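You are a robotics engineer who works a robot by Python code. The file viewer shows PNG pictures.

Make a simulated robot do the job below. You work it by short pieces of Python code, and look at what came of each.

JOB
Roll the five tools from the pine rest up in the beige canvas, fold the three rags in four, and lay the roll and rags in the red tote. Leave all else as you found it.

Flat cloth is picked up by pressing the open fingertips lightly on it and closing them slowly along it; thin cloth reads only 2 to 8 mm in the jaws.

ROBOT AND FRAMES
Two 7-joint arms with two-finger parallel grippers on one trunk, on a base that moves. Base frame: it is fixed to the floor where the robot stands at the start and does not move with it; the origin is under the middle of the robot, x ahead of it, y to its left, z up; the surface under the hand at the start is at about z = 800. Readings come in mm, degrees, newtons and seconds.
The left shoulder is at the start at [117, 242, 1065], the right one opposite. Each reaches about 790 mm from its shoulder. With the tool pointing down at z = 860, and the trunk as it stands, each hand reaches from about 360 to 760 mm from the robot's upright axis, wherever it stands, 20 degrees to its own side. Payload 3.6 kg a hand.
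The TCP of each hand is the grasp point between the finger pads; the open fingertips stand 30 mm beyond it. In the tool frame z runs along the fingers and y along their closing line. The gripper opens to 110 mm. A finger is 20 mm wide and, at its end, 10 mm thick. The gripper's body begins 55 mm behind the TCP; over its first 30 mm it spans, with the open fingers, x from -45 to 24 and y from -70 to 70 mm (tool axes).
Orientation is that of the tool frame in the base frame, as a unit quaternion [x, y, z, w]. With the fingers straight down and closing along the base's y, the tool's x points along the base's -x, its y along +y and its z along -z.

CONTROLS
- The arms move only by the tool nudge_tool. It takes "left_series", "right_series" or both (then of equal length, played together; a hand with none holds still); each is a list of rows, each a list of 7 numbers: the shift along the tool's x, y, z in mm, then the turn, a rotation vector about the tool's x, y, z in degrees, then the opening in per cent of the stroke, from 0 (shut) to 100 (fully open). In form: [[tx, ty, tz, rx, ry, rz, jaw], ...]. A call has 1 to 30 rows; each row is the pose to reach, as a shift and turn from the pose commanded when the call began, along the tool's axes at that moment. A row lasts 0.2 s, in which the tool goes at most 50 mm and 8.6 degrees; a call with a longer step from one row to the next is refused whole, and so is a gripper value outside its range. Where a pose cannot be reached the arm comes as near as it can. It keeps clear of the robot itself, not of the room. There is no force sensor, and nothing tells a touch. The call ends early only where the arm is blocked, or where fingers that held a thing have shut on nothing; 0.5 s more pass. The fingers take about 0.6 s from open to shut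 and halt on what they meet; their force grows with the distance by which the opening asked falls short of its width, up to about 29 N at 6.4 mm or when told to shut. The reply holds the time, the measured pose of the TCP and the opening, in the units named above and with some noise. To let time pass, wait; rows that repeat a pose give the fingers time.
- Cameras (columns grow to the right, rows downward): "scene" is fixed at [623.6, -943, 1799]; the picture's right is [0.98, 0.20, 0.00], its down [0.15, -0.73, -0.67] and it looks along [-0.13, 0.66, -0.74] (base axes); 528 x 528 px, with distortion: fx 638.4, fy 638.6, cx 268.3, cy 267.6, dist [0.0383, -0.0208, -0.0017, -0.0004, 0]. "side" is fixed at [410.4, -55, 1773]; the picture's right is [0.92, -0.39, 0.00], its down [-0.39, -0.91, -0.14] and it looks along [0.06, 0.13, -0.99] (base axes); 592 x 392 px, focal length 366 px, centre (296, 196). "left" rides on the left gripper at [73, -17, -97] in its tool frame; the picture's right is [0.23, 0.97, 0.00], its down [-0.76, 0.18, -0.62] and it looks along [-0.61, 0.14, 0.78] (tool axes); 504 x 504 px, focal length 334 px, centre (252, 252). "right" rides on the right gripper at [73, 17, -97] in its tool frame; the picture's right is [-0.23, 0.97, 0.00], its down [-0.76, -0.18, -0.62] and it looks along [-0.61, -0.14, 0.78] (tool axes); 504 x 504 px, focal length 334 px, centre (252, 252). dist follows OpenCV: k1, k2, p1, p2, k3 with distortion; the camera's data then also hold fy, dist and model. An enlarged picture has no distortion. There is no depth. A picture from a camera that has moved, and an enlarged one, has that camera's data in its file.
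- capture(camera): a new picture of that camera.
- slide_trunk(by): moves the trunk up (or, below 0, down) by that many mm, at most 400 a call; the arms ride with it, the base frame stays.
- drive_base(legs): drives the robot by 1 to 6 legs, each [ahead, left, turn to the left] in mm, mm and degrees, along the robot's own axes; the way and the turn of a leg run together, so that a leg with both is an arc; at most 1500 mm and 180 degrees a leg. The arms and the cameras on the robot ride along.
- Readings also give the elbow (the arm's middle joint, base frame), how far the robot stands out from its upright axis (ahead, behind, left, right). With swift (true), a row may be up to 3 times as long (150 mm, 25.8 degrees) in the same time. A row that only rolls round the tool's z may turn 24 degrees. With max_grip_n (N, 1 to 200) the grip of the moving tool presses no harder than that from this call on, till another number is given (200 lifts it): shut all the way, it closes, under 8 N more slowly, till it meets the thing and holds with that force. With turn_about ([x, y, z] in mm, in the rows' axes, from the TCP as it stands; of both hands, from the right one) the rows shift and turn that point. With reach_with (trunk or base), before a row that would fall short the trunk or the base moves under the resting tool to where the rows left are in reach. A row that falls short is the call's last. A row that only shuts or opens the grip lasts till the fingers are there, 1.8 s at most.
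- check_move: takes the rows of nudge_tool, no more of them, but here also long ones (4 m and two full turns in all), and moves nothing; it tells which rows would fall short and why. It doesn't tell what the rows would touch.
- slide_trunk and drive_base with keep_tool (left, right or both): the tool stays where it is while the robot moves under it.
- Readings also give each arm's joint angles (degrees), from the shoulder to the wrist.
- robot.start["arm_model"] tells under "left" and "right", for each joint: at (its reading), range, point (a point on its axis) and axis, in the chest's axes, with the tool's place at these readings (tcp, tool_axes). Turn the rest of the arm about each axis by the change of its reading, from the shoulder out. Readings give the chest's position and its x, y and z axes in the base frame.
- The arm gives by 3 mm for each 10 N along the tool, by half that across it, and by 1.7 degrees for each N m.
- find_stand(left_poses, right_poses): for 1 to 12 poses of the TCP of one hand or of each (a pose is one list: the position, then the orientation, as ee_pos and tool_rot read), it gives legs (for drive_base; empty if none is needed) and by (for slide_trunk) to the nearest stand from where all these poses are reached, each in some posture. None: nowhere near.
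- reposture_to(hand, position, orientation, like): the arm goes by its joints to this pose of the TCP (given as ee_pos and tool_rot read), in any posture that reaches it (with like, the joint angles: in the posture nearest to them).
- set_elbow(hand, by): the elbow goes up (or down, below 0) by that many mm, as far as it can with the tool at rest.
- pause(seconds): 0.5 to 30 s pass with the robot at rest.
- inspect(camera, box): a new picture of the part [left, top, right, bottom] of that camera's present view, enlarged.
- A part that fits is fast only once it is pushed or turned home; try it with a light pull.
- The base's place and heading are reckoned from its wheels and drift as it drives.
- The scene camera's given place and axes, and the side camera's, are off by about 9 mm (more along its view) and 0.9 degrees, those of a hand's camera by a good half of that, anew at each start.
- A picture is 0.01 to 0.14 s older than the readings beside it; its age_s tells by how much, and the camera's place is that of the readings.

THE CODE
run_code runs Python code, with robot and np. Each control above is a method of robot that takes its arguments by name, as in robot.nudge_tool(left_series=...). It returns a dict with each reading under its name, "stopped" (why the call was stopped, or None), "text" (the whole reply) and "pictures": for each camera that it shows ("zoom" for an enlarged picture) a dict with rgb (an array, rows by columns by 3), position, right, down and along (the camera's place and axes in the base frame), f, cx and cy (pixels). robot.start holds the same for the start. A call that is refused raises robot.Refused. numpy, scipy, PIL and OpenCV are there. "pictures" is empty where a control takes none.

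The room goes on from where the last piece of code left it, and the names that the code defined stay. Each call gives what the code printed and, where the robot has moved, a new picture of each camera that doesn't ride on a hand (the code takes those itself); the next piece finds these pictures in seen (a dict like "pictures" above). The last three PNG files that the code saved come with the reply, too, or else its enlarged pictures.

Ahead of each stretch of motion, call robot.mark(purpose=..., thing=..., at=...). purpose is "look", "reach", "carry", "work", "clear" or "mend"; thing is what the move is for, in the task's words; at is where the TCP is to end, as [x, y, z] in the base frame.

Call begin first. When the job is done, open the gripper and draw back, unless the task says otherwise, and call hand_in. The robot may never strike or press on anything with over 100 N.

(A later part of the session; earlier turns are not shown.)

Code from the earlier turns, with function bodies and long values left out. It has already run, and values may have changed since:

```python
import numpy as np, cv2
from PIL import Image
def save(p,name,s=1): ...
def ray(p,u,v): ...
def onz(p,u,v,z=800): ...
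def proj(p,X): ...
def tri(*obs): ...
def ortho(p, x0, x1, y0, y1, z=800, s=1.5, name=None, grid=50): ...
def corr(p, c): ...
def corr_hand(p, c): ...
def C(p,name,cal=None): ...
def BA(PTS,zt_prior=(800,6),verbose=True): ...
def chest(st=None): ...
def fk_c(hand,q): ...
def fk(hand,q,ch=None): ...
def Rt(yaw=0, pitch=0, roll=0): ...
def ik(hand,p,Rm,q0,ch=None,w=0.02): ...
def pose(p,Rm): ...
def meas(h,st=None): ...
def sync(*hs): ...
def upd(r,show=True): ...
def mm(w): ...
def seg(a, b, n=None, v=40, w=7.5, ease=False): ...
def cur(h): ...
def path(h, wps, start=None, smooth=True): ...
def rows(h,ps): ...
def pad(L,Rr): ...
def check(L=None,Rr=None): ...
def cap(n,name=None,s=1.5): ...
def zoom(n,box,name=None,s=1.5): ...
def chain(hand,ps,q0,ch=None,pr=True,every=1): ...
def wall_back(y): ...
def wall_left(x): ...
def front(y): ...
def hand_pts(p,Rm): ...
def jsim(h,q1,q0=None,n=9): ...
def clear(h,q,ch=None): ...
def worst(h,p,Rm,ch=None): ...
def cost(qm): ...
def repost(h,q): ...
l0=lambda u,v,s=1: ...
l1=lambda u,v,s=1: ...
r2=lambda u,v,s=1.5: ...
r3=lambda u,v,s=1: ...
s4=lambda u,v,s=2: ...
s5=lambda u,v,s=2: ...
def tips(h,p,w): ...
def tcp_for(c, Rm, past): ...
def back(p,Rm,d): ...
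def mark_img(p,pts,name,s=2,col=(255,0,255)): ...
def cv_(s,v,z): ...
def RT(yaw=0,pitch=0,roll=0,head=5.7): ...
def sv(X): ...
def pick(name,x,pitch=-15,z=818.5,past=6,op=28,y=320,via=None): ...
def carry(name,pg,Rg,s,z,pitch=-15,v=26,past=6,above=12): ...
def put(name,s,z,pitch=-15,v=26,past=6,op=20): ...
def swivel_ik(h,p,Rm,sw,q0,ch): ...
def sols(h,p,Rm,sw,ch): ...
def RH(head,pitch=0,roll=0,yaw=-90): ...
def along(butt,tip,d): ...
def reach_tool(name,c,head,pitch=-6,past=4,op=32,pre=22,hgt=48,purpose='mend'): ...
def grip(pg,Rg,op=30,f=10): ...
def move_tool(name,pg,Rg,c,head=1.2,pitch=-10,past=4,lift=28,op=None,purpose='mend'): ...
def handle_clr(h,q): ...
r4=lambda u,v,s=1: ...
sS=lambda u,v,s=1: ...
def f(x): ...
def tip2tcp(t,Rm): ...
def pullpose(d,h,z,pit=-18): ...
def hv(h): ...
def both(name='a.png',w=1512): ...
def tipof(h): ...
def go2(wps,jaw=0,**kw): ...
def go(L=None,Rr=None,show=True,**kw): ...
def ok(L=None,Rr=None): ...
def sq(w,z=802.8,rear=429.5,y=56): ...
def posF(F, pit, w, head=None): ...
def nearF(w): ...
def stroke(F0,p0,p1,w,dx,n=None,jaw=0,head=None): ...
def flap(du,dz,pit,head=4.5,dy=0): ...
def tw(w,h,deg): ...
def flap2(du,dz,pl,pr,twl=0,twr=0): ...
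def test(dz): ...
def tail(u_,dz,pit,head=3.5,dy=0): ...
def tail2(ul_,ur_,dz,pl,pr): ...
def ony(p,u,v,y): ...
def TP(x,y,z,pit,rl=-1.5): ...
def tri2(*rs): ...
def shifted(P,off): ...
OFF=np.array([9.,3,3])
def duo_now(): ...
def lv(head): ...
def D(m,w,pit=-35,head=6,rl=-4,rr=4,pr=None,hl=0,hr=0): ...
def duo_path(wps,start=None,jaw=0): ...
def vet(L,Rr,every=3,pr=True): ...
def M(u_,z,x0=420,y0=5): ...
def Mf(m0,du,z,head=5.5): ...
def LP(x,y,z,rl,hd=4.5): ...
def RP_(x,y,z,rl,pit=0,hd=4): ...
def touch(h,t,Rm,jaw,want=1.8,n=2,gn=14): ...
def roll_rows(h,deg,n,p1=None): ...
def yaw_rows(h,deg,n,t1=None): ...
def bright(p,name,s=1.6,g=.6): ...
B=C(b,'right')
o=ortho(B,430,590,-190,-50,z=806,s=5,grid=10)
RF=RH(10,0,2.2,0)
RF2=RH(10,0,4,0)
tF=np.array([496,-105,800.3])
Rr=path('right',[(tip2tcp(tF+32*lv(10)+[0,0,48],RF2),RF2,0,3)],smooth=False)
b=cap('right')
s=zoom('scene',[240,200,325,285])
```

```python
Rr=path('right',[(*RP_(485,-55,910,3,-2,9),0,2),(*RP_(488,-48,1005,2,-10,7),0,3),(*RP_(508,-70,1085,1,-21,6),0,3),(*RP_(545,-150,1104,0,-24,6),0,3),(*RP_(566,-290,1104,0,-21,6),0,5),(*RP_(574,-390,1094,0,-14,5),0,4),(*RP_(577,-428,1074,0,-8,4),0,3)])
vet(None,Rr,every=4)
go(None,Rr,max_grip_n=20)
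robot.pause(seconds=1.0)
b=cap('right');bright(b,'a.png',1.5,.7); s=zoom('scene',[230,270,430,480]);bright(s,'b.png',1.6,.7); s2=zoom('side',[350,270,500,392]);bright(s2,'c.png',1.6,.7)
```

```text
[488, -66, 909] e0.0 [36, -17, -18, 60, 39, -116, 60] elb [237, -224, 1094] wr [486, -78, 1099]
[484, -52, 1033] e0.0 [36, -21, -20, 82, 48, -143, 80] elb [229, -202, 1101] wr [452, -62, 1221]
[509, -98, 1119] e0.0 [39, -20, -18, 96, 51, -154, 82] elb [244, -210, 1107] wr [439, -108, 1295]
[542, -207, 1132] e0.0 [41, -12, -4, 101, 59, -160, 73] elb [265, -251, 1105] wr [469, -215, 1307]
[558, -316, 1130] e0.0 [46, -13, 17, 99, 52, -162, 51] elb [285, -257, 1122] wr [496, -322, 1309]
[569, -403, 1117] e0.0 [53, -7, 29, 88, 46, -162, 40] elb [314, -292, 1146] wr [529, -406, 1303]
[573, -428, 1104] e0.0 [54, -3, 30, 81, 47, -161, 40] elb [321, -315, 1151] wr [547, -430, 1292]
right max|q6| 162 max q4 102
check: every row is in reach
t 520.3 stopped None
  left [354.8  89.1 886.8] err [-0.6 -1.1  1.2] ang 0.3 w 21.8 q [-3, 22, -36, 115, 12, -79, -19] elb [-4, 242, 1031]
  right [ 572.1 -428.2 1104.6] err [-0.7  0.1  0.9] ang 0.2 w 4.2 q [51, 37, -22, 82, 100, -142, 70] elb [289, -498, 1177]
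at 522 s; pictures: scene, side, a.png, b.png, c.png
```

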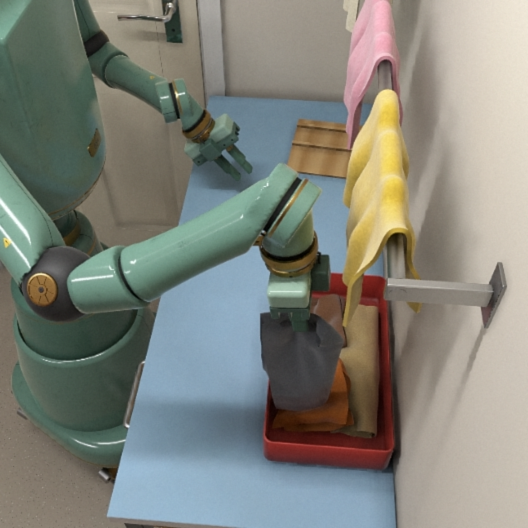

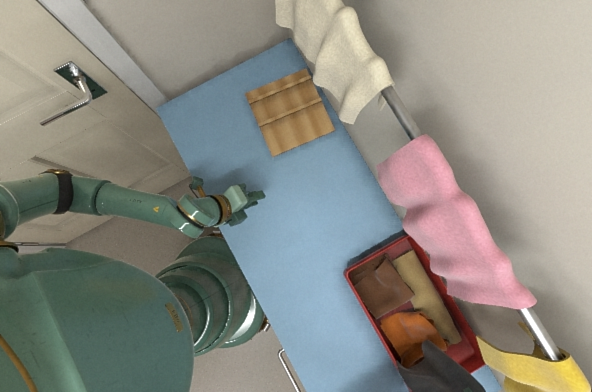

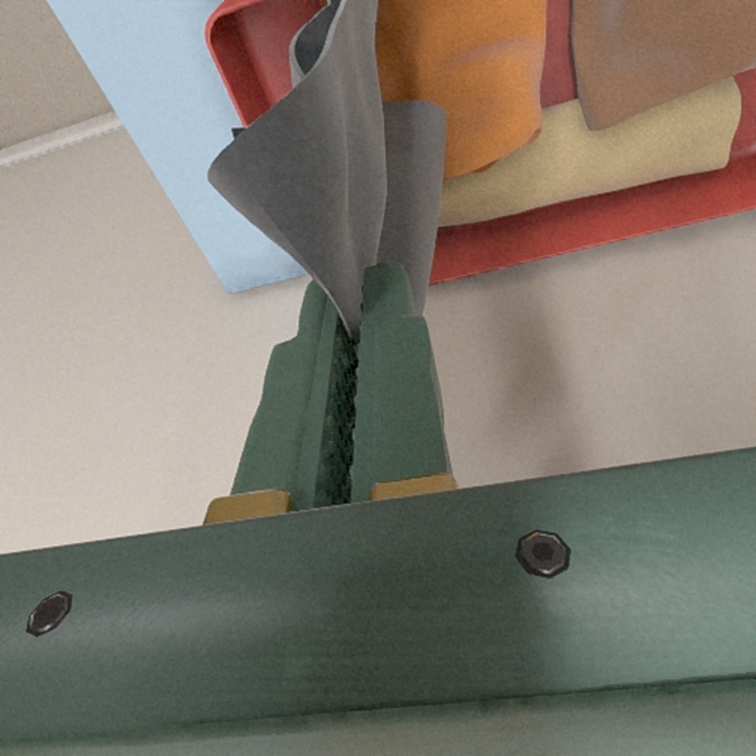

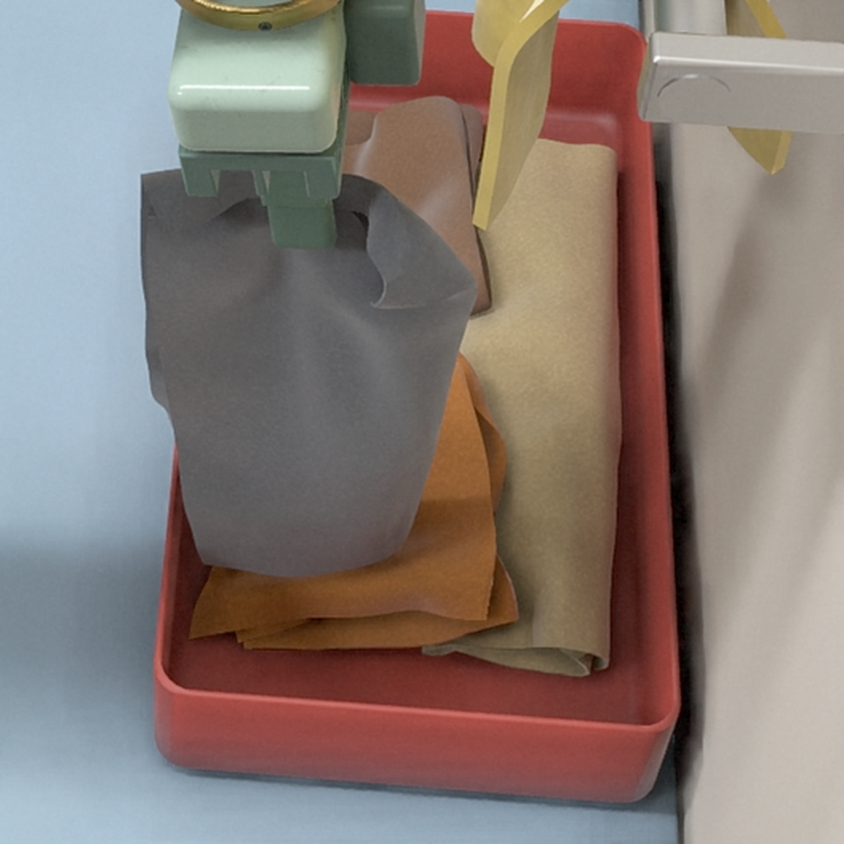

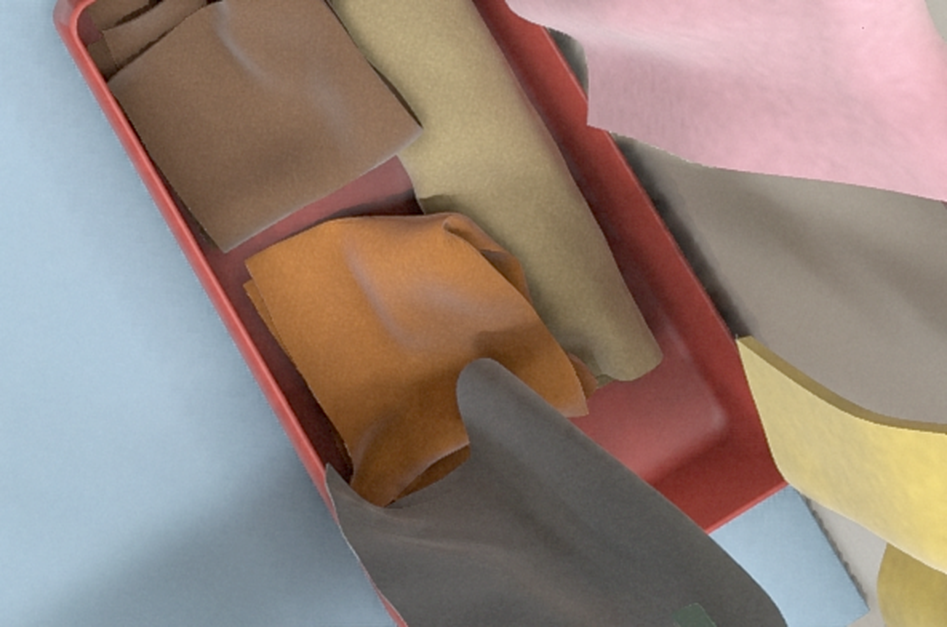

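```python
SS=C(s,'scene');S2=C(s2,'side');B=C(b,'right')
print('far',tri2((shifted(S2,OFF),478/1.6,359/1.6),(B,443/1.5,104/1.5)))
for z in(840,855,870): print(z,onz(S2,327/1.6,463/1.6,z),onz(S2,478/1.6,359/1.6,z),onz(S2,390/1.6,505/1.6,z),onz(SS,205/1.6,563/1.6,z),onz(SS,300/1.6,577/1.6,z),onz(SS,405/1.6,545/1.6,z))
a=cap('left'); print(proj(C(a,'left'),np.array([[560,-420,850.]])))
```

```text
far (array([ 613.1, -384.4,  861. ]), [8.6, 8.6])
840 [ 529.2 -411.8  840. ] [ 616.5 -396.9  840. ] [ 548.8 -440.8  840. ] [ 537.2 -442.7  840. ] [ 576.4 -441.6  840. ] [ 616.5 -419.2  840. ]
855 [ 527.3 -406.2  855. ] [ 613.2 -391.6  855. ] [ 546.6 -434.7  855. ] [ 538.5 -450.5  855. ] [ 577.  -449.5  855. ] [ 616.6 -427.4  855. ]
870 [ 525.5 -400.6  870. ] [ 609.9 -386.2  870. ] [ 544.4 -428.7  870. ] [ 539.7 -458.4  870. ] [ 577.7 -457.3  870. ] [ 616.6 -435.6  870. ]
[[209.  444.4]]
at 522 s; pictures: none, as the robot has not moved
```

```python
Rr=path('right',[(*RP_(584,-440,1068,0,-13,5),0,2),(*RP_(585,-440,1046,0,-13,5),0,2),(*RP_(590,-392,1032,-2,-11,5),0,3),(*RP_(591,-340,1006,-5,-8,6),0,3),(*RP_(589,-297,968,-6,-6,6),0,3),(*RP_(585,-268,928,-6,-6,6),0,3)])
vet(None,Rr,every=4)
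robot.mark(purpose='work',thing='gray rag',at=[float(v) for v in Rr[-1][0]])
go(None,Rr,max_grip_n=20)
b=cap('right');bright(b,'a.png',1.5,.7); s=zoom('scene',[240,270,420,470]);bright(s,'b.png',1.6,.7); s2=zoom('side',[350,270,500,392]);bright(s2,'c.png',1.6,.7)
```

```text
[575, -434, 1100] e0.0 [49, 37, -20, 83, 96, -138, 65] elb [283, -500, 1170] wr [541, -437, 1287]
[580, -424, 1071] e0.0 [46, 35, -19, 83, 86, -130, 59] elb [277, -490, 1153] wr [540, -425, 1256]
[586, -356, 1044] e0.0 [49, 26, -26, 78, 81, -132, 65] elb [297, -444, 1145] wr [555, -345, 1231]
[585, -295, 998] e0.0 [50, 18, -32, 70, 72, -126, 65] elb [305, -399, 1137] wr [564, -278, 1186]
[582, -265, 958] e0.0 [48, 15, -36, 65, 66, -117, 62] elb [302, -379, 1128] wr [560, -248, 1146]
right max|q6| 138 max q4 84
check: every row is in reach
t 525.9 stopped None
  left [354.8  89.3 886.8] err [-0.6 -0.9  1.2] ang 0.4 w 21.8 q [-3, 22, -36, 115, 12, -79, -19] elb [-4, 242, 1032]
  right [ 580.6 -265.2  958.4] err [-1.   0.   0.7] ang 0.2 w 4.2 q [48, 14, -35, 66, 65, -117, 62] elb [301, -378, 1128]
at 526 s; pictures: scene, side, a.png, b.png, c.png
```

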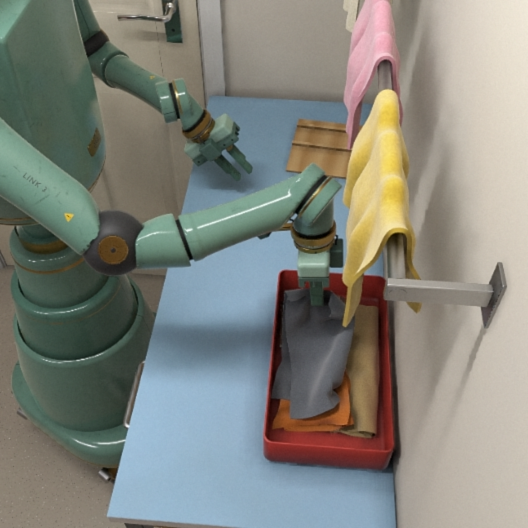

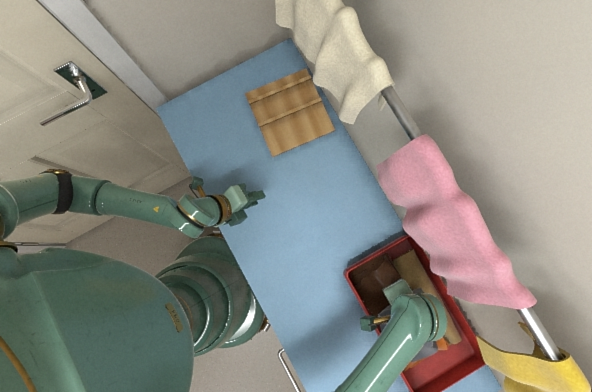

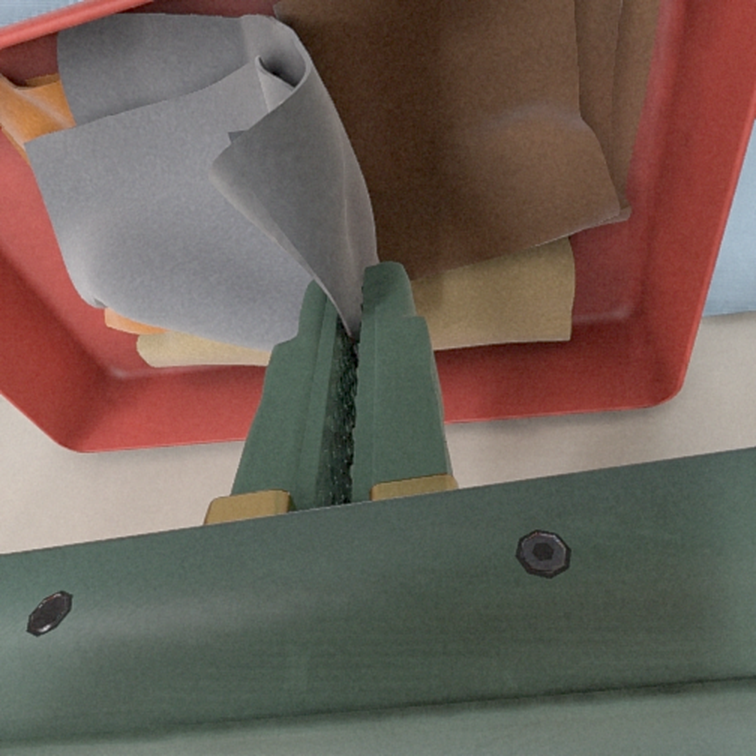

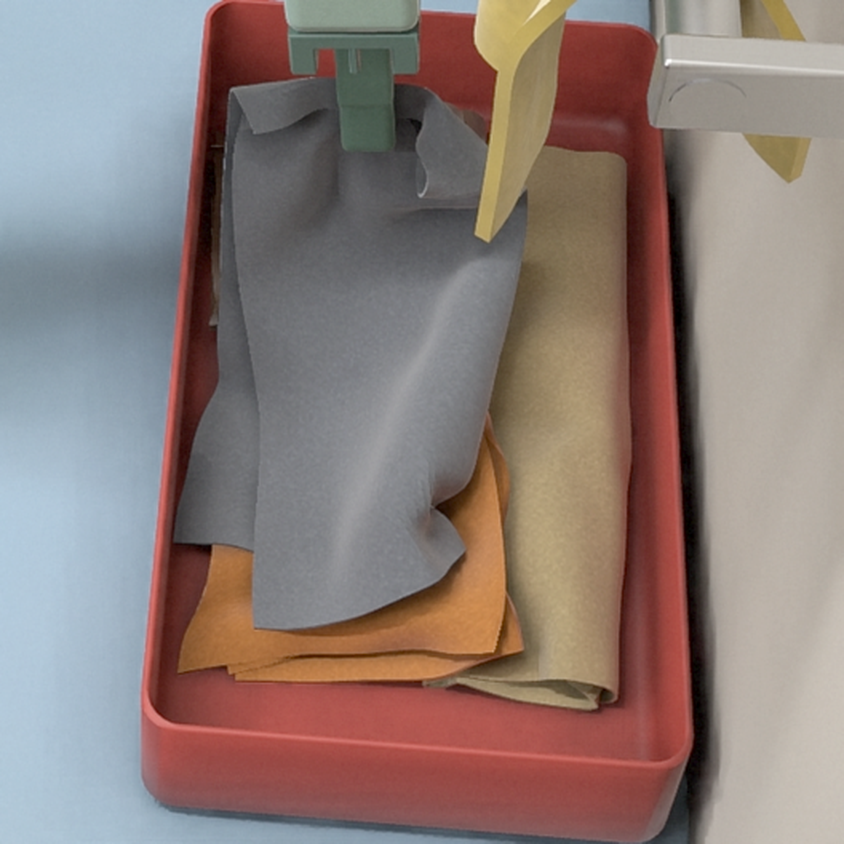

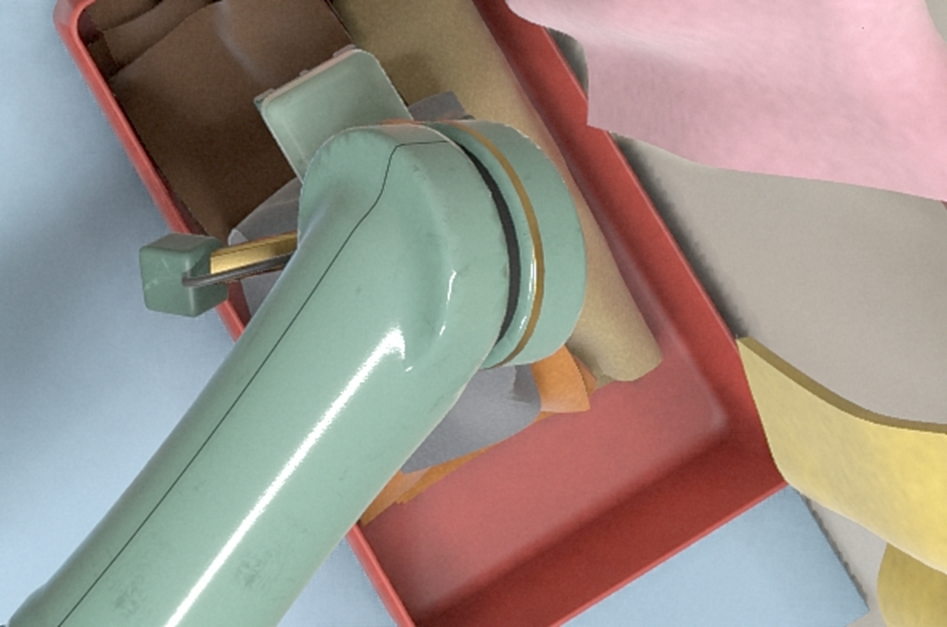

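```python
Rr=path('right',[(*RP_(574,-230,908,-6,-5,5),0,3),(*RP_(564,-190,897,-6,-4,4),0,4)])
ok(None,Rr)
go(None,Rr,max_grip_n=20)
b=cap('right');bright(b,'a.png',1.5,.7); s=zoom('scene',[240,260,420,460]);bright(s,'b.png',1.6,.7); s2=zoom('side',[350,270,500,392]);bright(s2,'c.png',1.6,.7)
```

```text
check: every row is in reach
t 527.7 stopped None
  left [354.9  89.6 886.7] err [-0.5 -0.6  1.1] ang 0.4 w 21.8 q [-3, 22, -36, 115, 12, -79, -19] elb [-4, 242, 1032]
  right [ 561.3 -186.8  927.8] err [-0.4  0.2  1. ] ang 0.5 w 4.2 q [49, 4, -39, 56, 60, -114, 68] elb [302, -321, 1127]
at 528 s; pictures: scene, side, a.png, b.png, c.png
```

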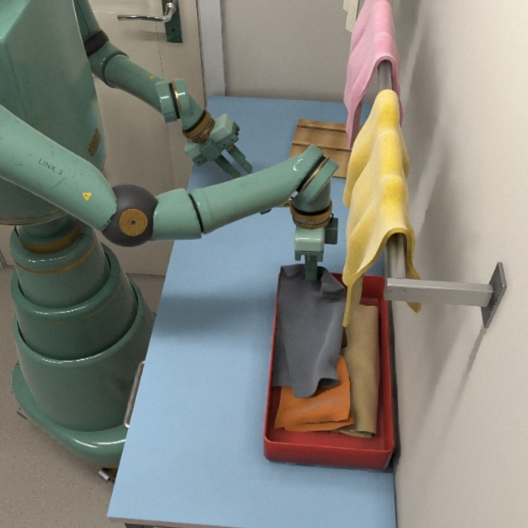

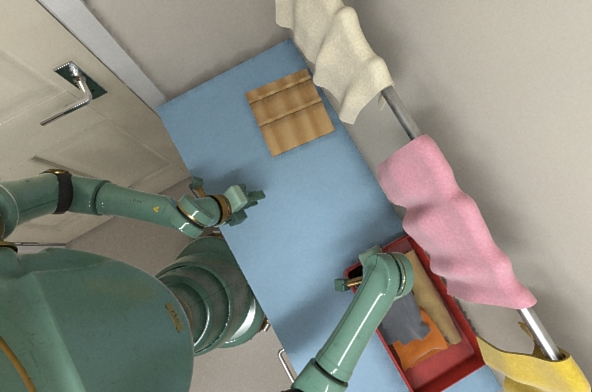

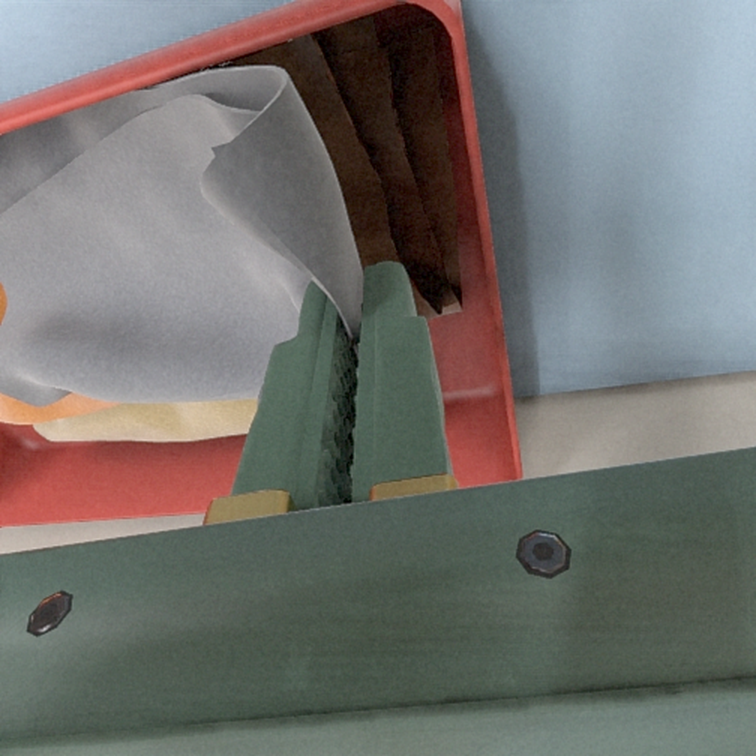

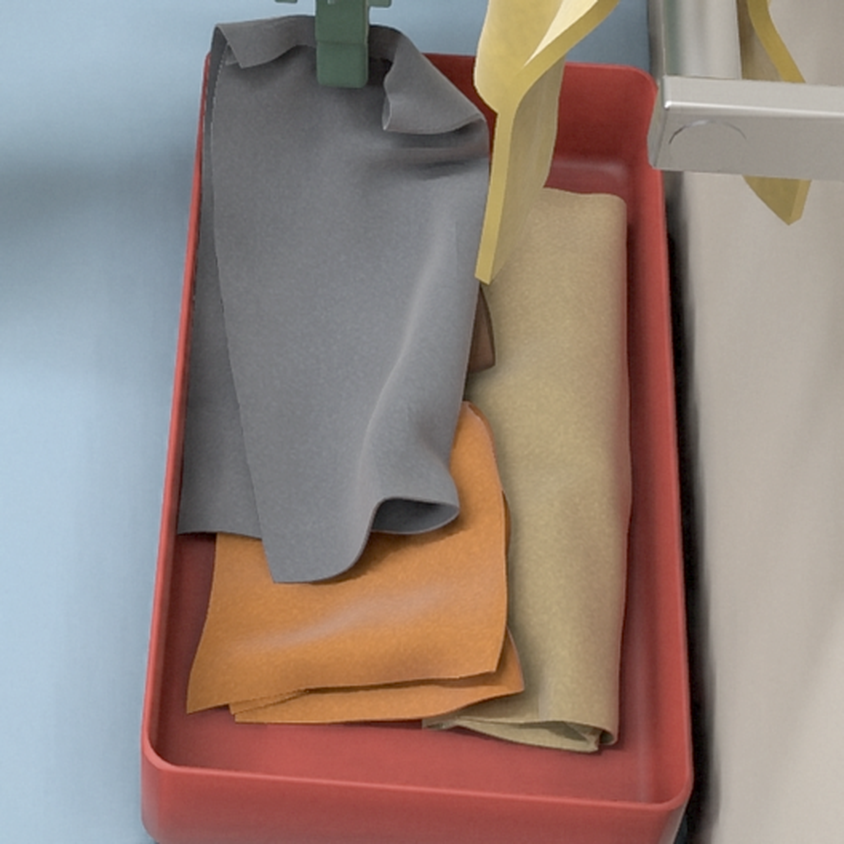

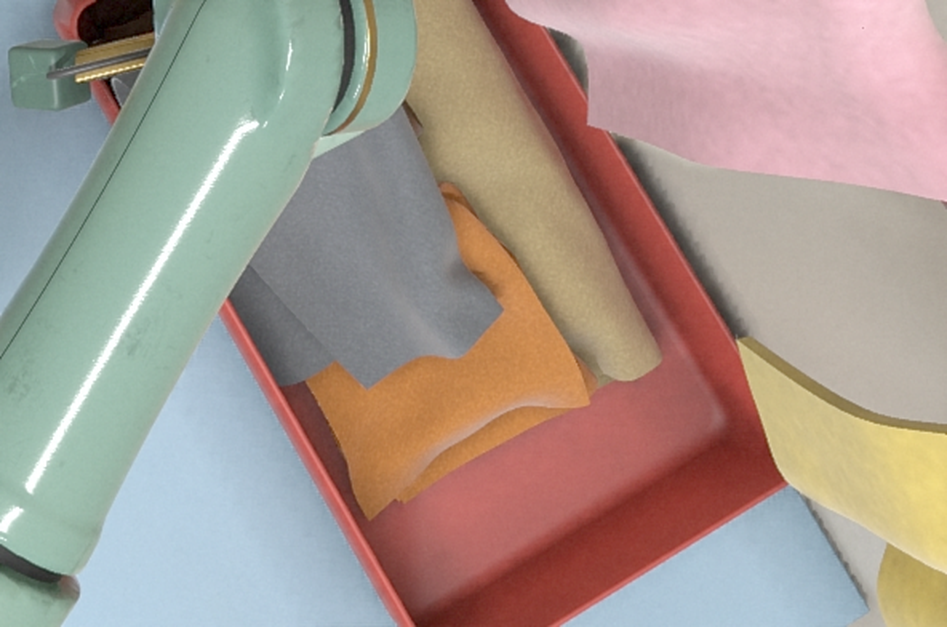

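```python
S2=C(s2,'side');SS=C(s,'scene')
print(tri2((SS,273/1.6,581/1.6),(S2,365/1.6,389/1.6)),tri2((SS,178/1.6,532/1.6),(S2,279/1.6,386/1.6)),tri2((SS,459/1.6,510/1.6),(S2,503/1.6,310/1.6)),tri2((SS,385/1.6,498/1.6),(S2,458/1.6,358/1.6)))
Rr=path('right',[(*RP_(574,-228,922,-4,-5,5),0,2),(*RP_(590,-280,925,-2,-6,6),0,3),(*RP_(603,-325,897,1,-6,6),0,3),(*RP_(608,-345,858,3,-5,6),0,3)])
vet(None,Rr,every=4)
go(None,Rr,max_grip_n=20)
b=cap('right');bright(b,'a.png',1.5,.7); s=zoom('scene',[250,290,400,450]);bright(s,'b.png',1.6,.7); s2=zoom('side',[350,260,480,380]);bright(s2,'c.png',1.6,.7)
```

```text
(array([ 563.5, -398.4,  811.6]), [1.5, 1.5]) (array([ 523.1, -381.7,  809.4]), [3.6, 3.6]) (array([ 633. , -376.6,  853.9]), [1.1, 1.1]) (array([ 602.5, -383.9,  865.2]), [0.0, 0.0])
[566, -207, 939] e0.0 [48, 7, -37, 60, 62, -115, 67] elb [301, -338, 1125] wr [550, -191, 1128]
[587, -279, 953] e0.0 [48, 16, -33, 63, 66, -113, 57] elb [300, -387, 1128] wr [566, -274, 1142]
[602, -333, 914] e0.0 [49, 19, -31, 50, 65, -99, 40] elb [303, -402, 1136] wr [584, -340, 1103]
[606, -347, 888] e0.0 [51, 17, -31, 39, 64, -91, 31] elb [311, -394, 1144] wr [590, -358, 1077]
right max|q6| 117 max q4 64
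check: every row is in reach
t 530.5 stopped None
  left [354.7  89.3 886.8] err [-0.7 -0.9  1.2] ang 0.4 w 21.8 q [-3, 22, -36, 115, 12, -79, -19] elb [-4, 242, 1032]
  right [ 605.1 -347.3  889.3] err [-0.5 -0.5  1.5] ang 0.3 w 4.2 q [51, 17, -30, 40, 63, -92, 32] elb [310, -395, 1143]
at 530 s; pictures: scene, side, a.png, b.png, c.png
```

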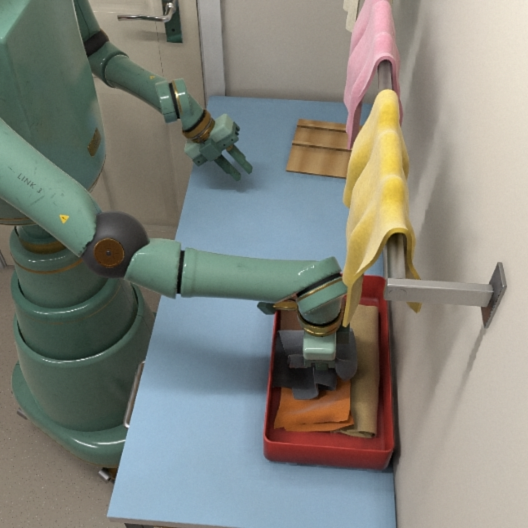

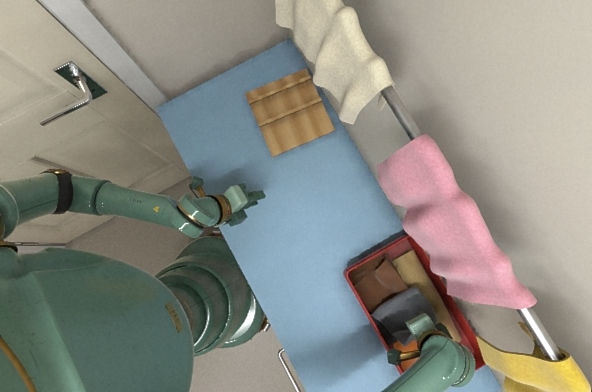

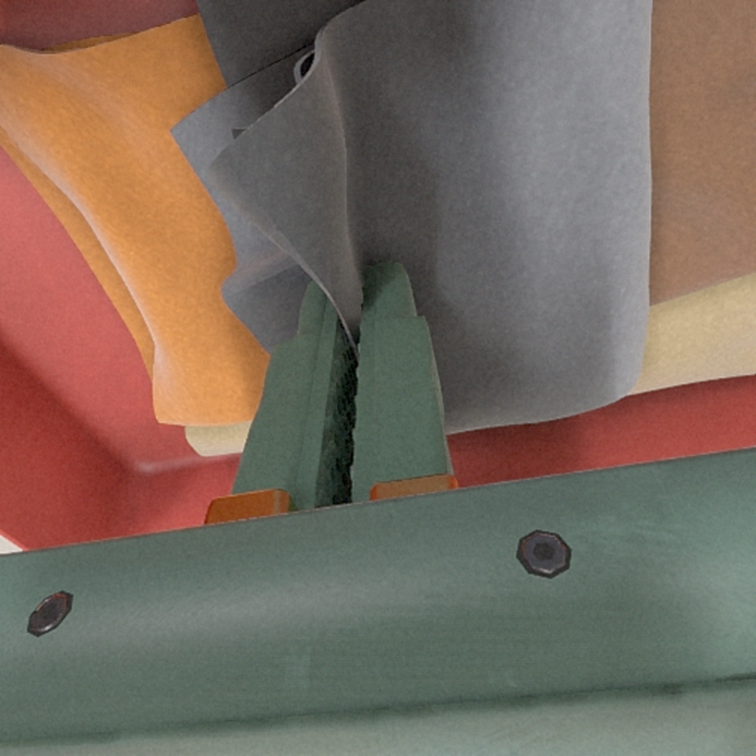

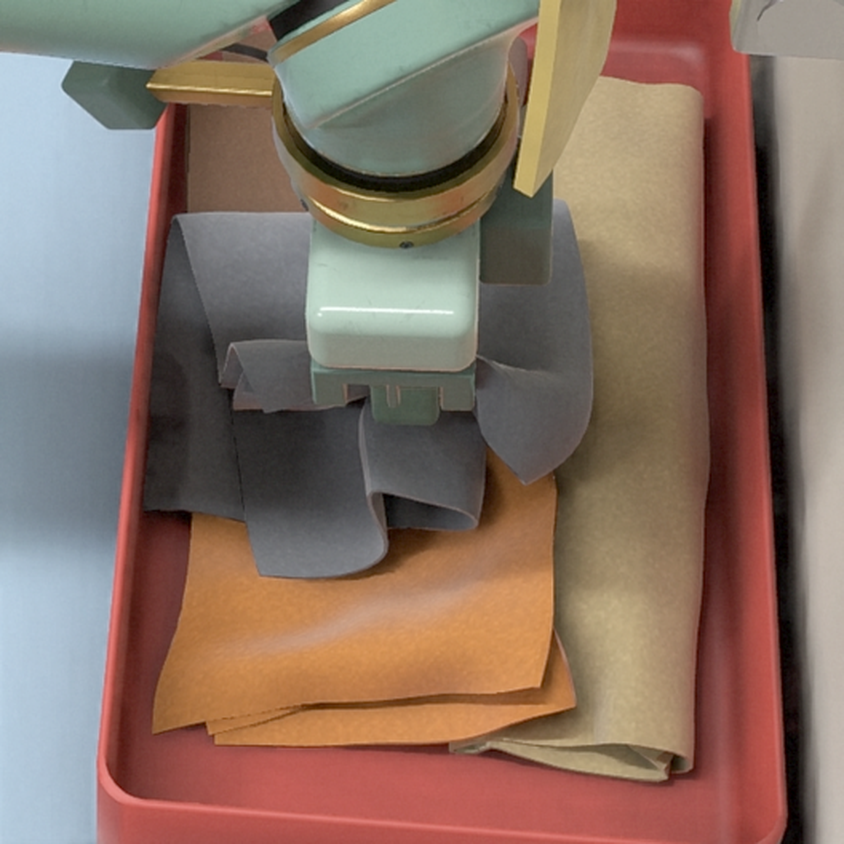

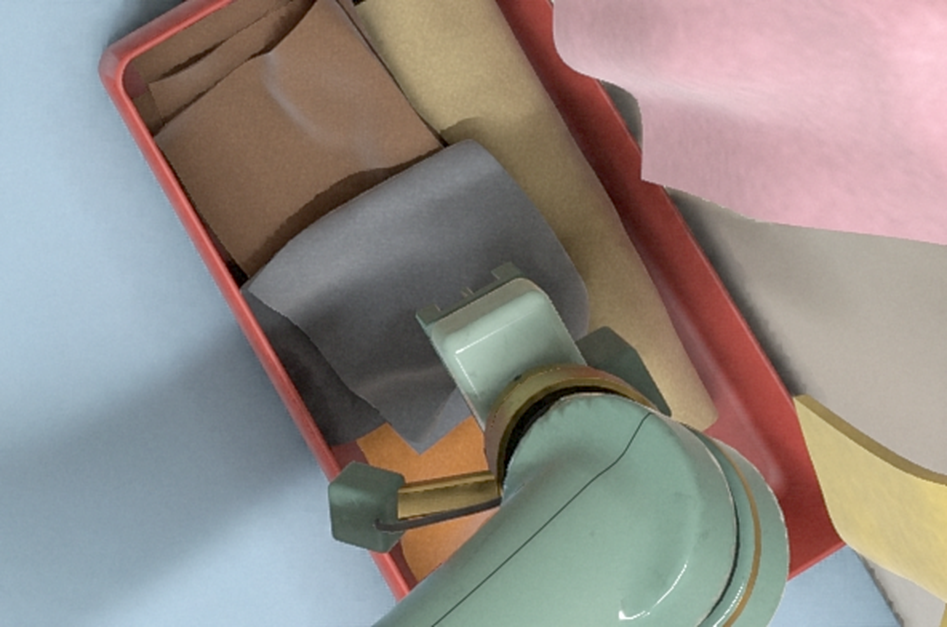

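```python
Rr=path('right',[(*RP_(594,-349,838,7,-4,6),0,2),(*RP_(593,-351,815,10,-3,6),0,2),(*RP_(565,-354,814,10,-1,6),0,5)],smooth=False)
vet(None,Rr,every=4)
go(None,Rr,max_grip_n=20)
b=cap('right');bright(b,'a.png',1.5,.7); s=zoom('scene',[250,300,390,440]);bright(s,'b.png',1.6,.7); s2=zoom('side',[350,260,480,380]);bright(s2,'c.png',1.6,.7)
```

```text
[599, -350, 878] e0.0 [50, 17, -29, 38, 64, -90, 29] elb [308, -396, 1141] wr [586, -368, 1067]
[587, -357, 844] e0.0 [53, 15, -28, 22, 67, -81, 15] elb [319, -383, 1153] wr [582, -391, 1031]
[565, -359, 844] e0.0 [46, 19, -27, 38, 69, -89, 24] elb [292, -407, 1125] wr [565, -392, 1031]
right max|q6| 90 max q4 38
check: every row is in reach
t 532.6 stopped None
  left [354.7  89.3 886.8] err [-0.7 -0.9  1.2] ang 0.4 w 21.8 q [-3, 22, -36, 115, 12, -79, -19] elb [-4, 242, 1032]
  right [ 564.6 -359.4  845. ] err [-0.4 -0.2  1.5] ang 0.2 w 4.2 q [45, 19, -26, 40, 69, -90, 25] elb [289, -408, 1122]
at 533 s; pictures: scene, side, a.png, b.png, c.png
```

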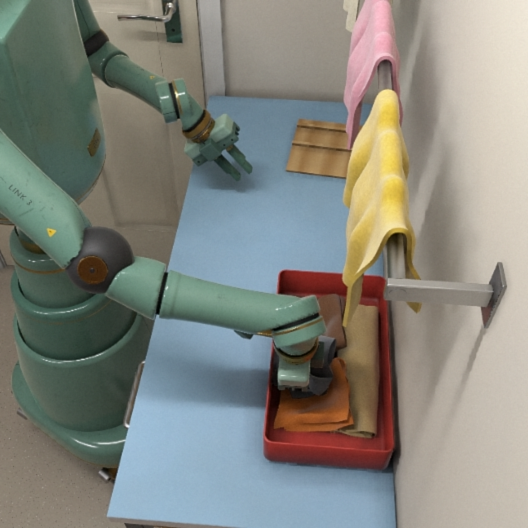

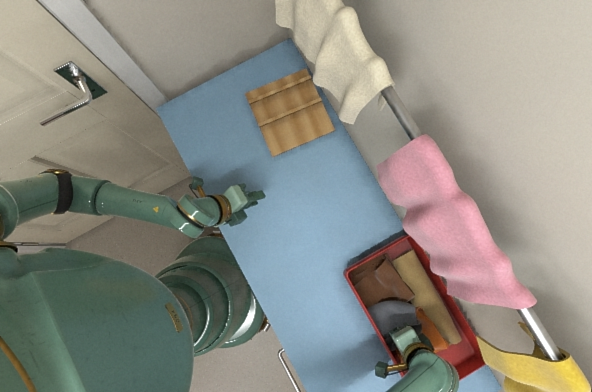

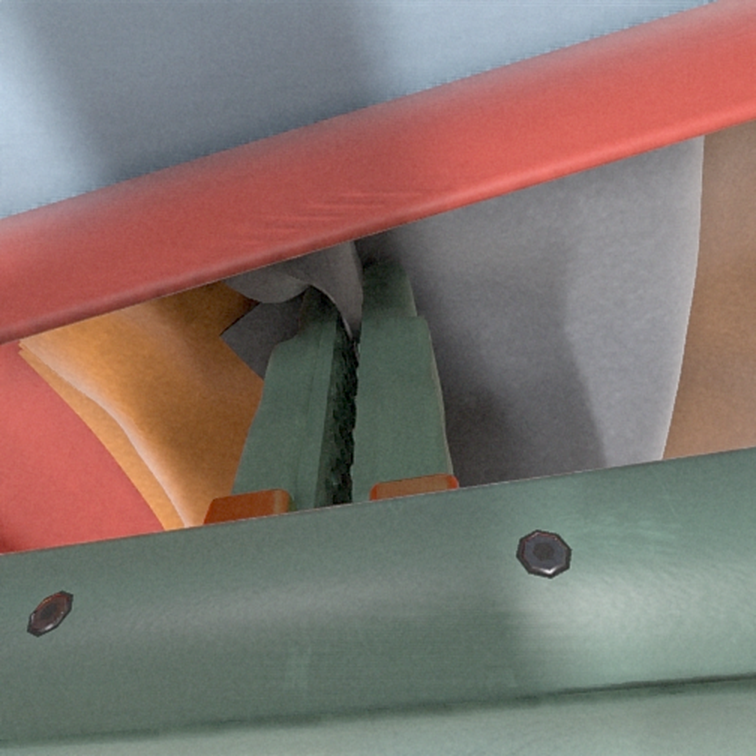

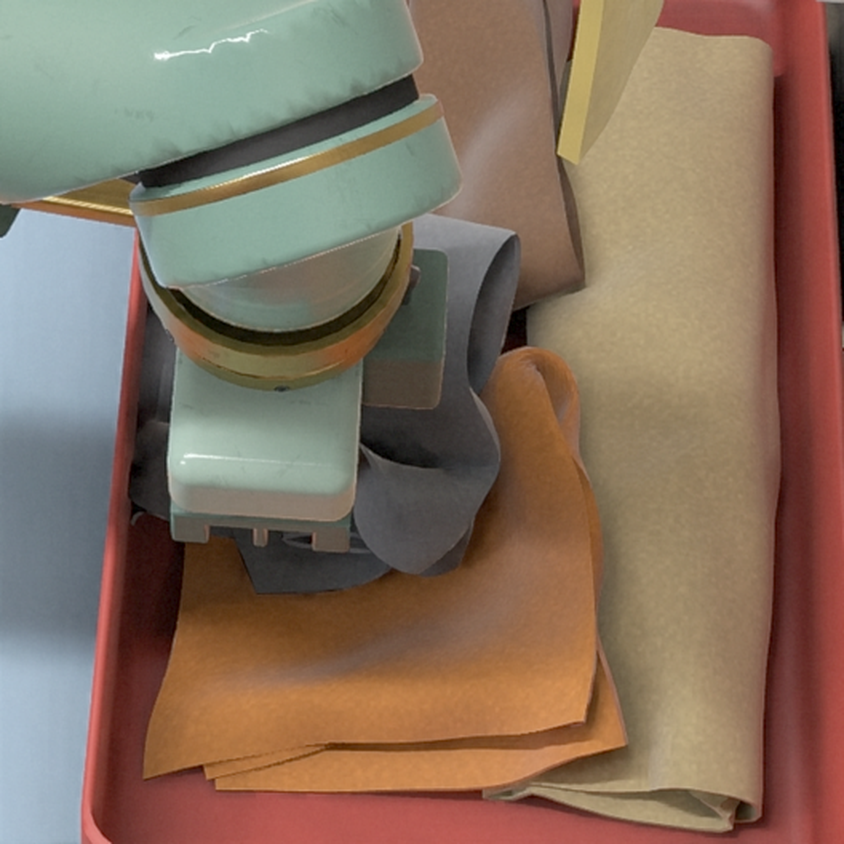

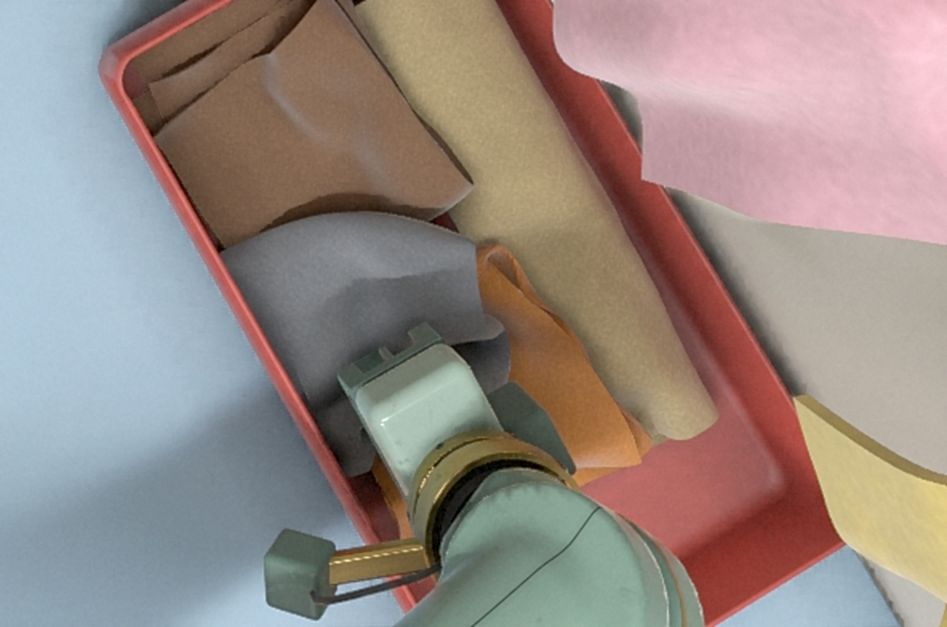

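```python
Rr=path('right',[(*RP_(570,-350,842,6,-3,6),0,2),(*RP_(590,-340,838,4,-4,6),0,2),(*RP_(588,-338,828,4,-4,6),0,1)])
go(None,Rr,max_grip_n=20)
b=cap('right');bright(b,'a.png',1.5,.7); s=zoom('scene',[250,300,390,440]);bright(s,'b.png',1.6,.7); s2=zoom('side',[350,260,480,380]);bright(s2,'c.png',1.6,.7)
```

```text
t 534.1 stopped None
  left [354.8  89.2 886.8] err [-0.6 -1.   1.2] ang 0.4 w 21.8 q [-3, 22, -36, 115, 12, -79, -19] elb [-4, 242, 1032]
  right [ 585.7 -340.6  859.1] err [-0.4 -0.3  1.2] ang 0.1 w 4.2 q [47, 17, -29, 41, 62, -89, 30] elb [298, -393, 1128]
at 534 s; pictures: scene, side, a.png, b.png, c.png
```

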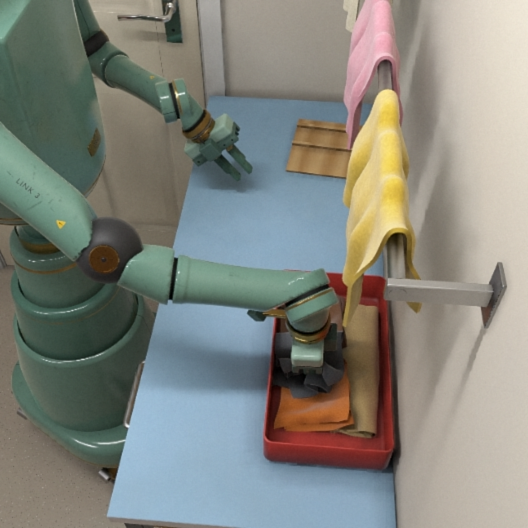

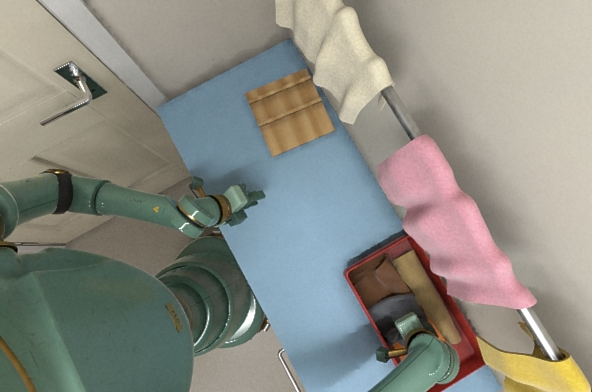

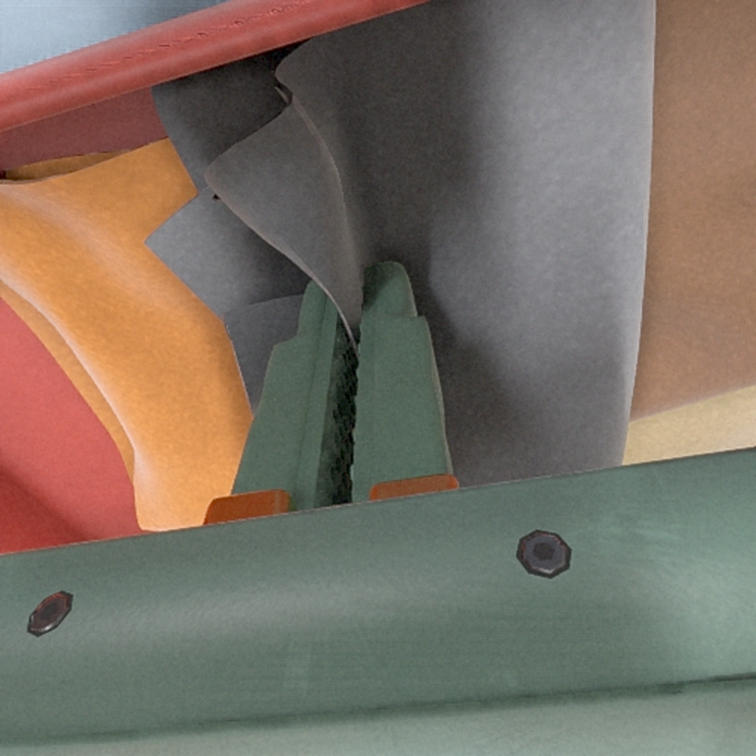

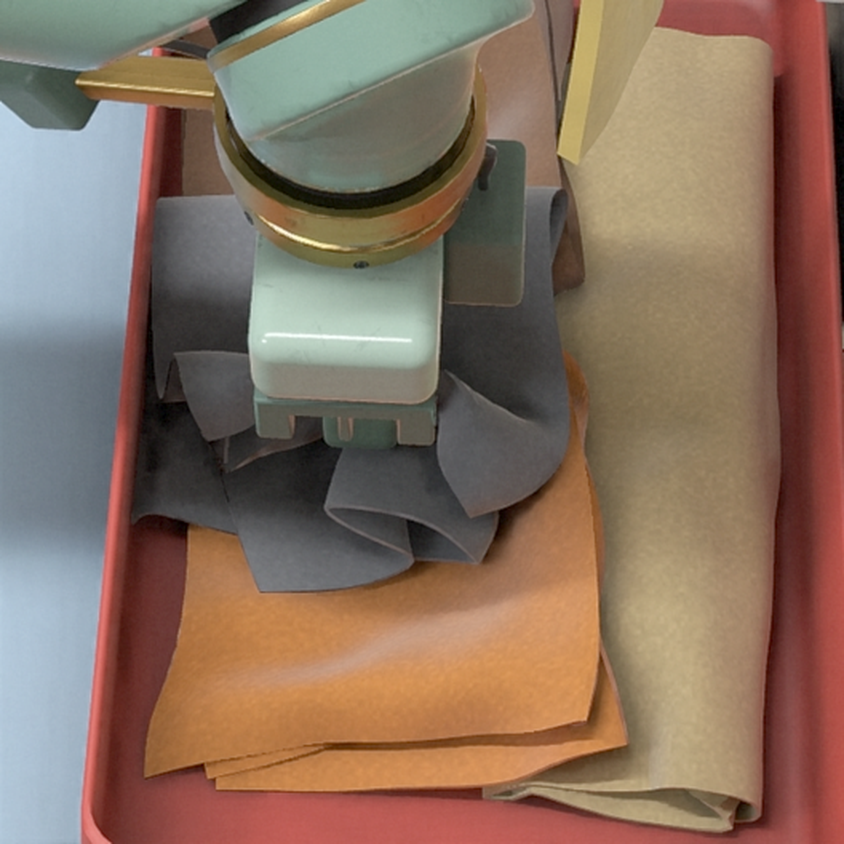

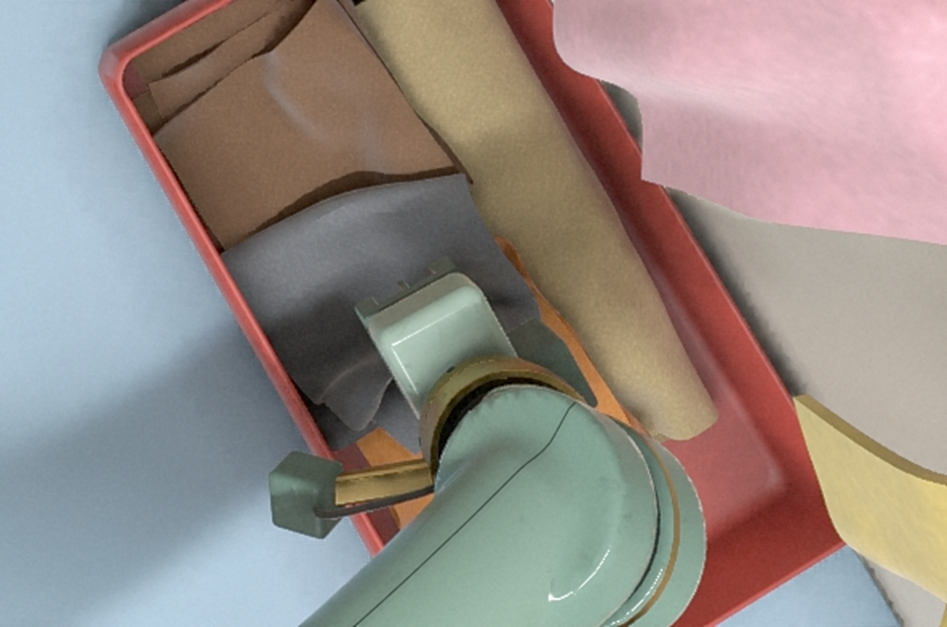

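```python
robot.mark(purpose='clear',thing='gray rag',at=[575,-385,900])
Rr=path('right',[(*RP_(587,-329,827,4,-4,6),0,1),(*RP_(589,-353,829,4,-4,6),52,4),(*RP_(588,-360,850,3,-4,6),52,1),(*RP_(580,-378,885,2,-3,6),40,2)],smooth=False)
go(None,Rr,max_grip_n=16)
b=cap('right');bright(b,'a.png',1.5,.7); s=zoom('scene',[250,300,390,440]);bright(s,'b.png',1.6,.7)
B=C(b,'right');o=ortho(B,510,690,-460,-260,z=822,s=5,grid=10); Image.fromarray((255*(o/255.)**.7).astype(np.uint8)).save('c.png')
```

```text
t 536.3 stopped None
  left [354.8  89.4 886.7] err [-0.6 -0.8  1.1] ang 0.3 w 21.8 q [-3, 22, -36, 115, 12, -79, -19] elb [-4, 242, 1031]
  right [ 577.8 -379.1  916.6] err [-0.7  0.1  1.7] ang 0.2 w 42.2 q [44, 25, -27, 58, 71, -106, 41] elb [284, -437, 1127]
at 536 s; pictures: scene, side, a.png, b.png, c.png
```

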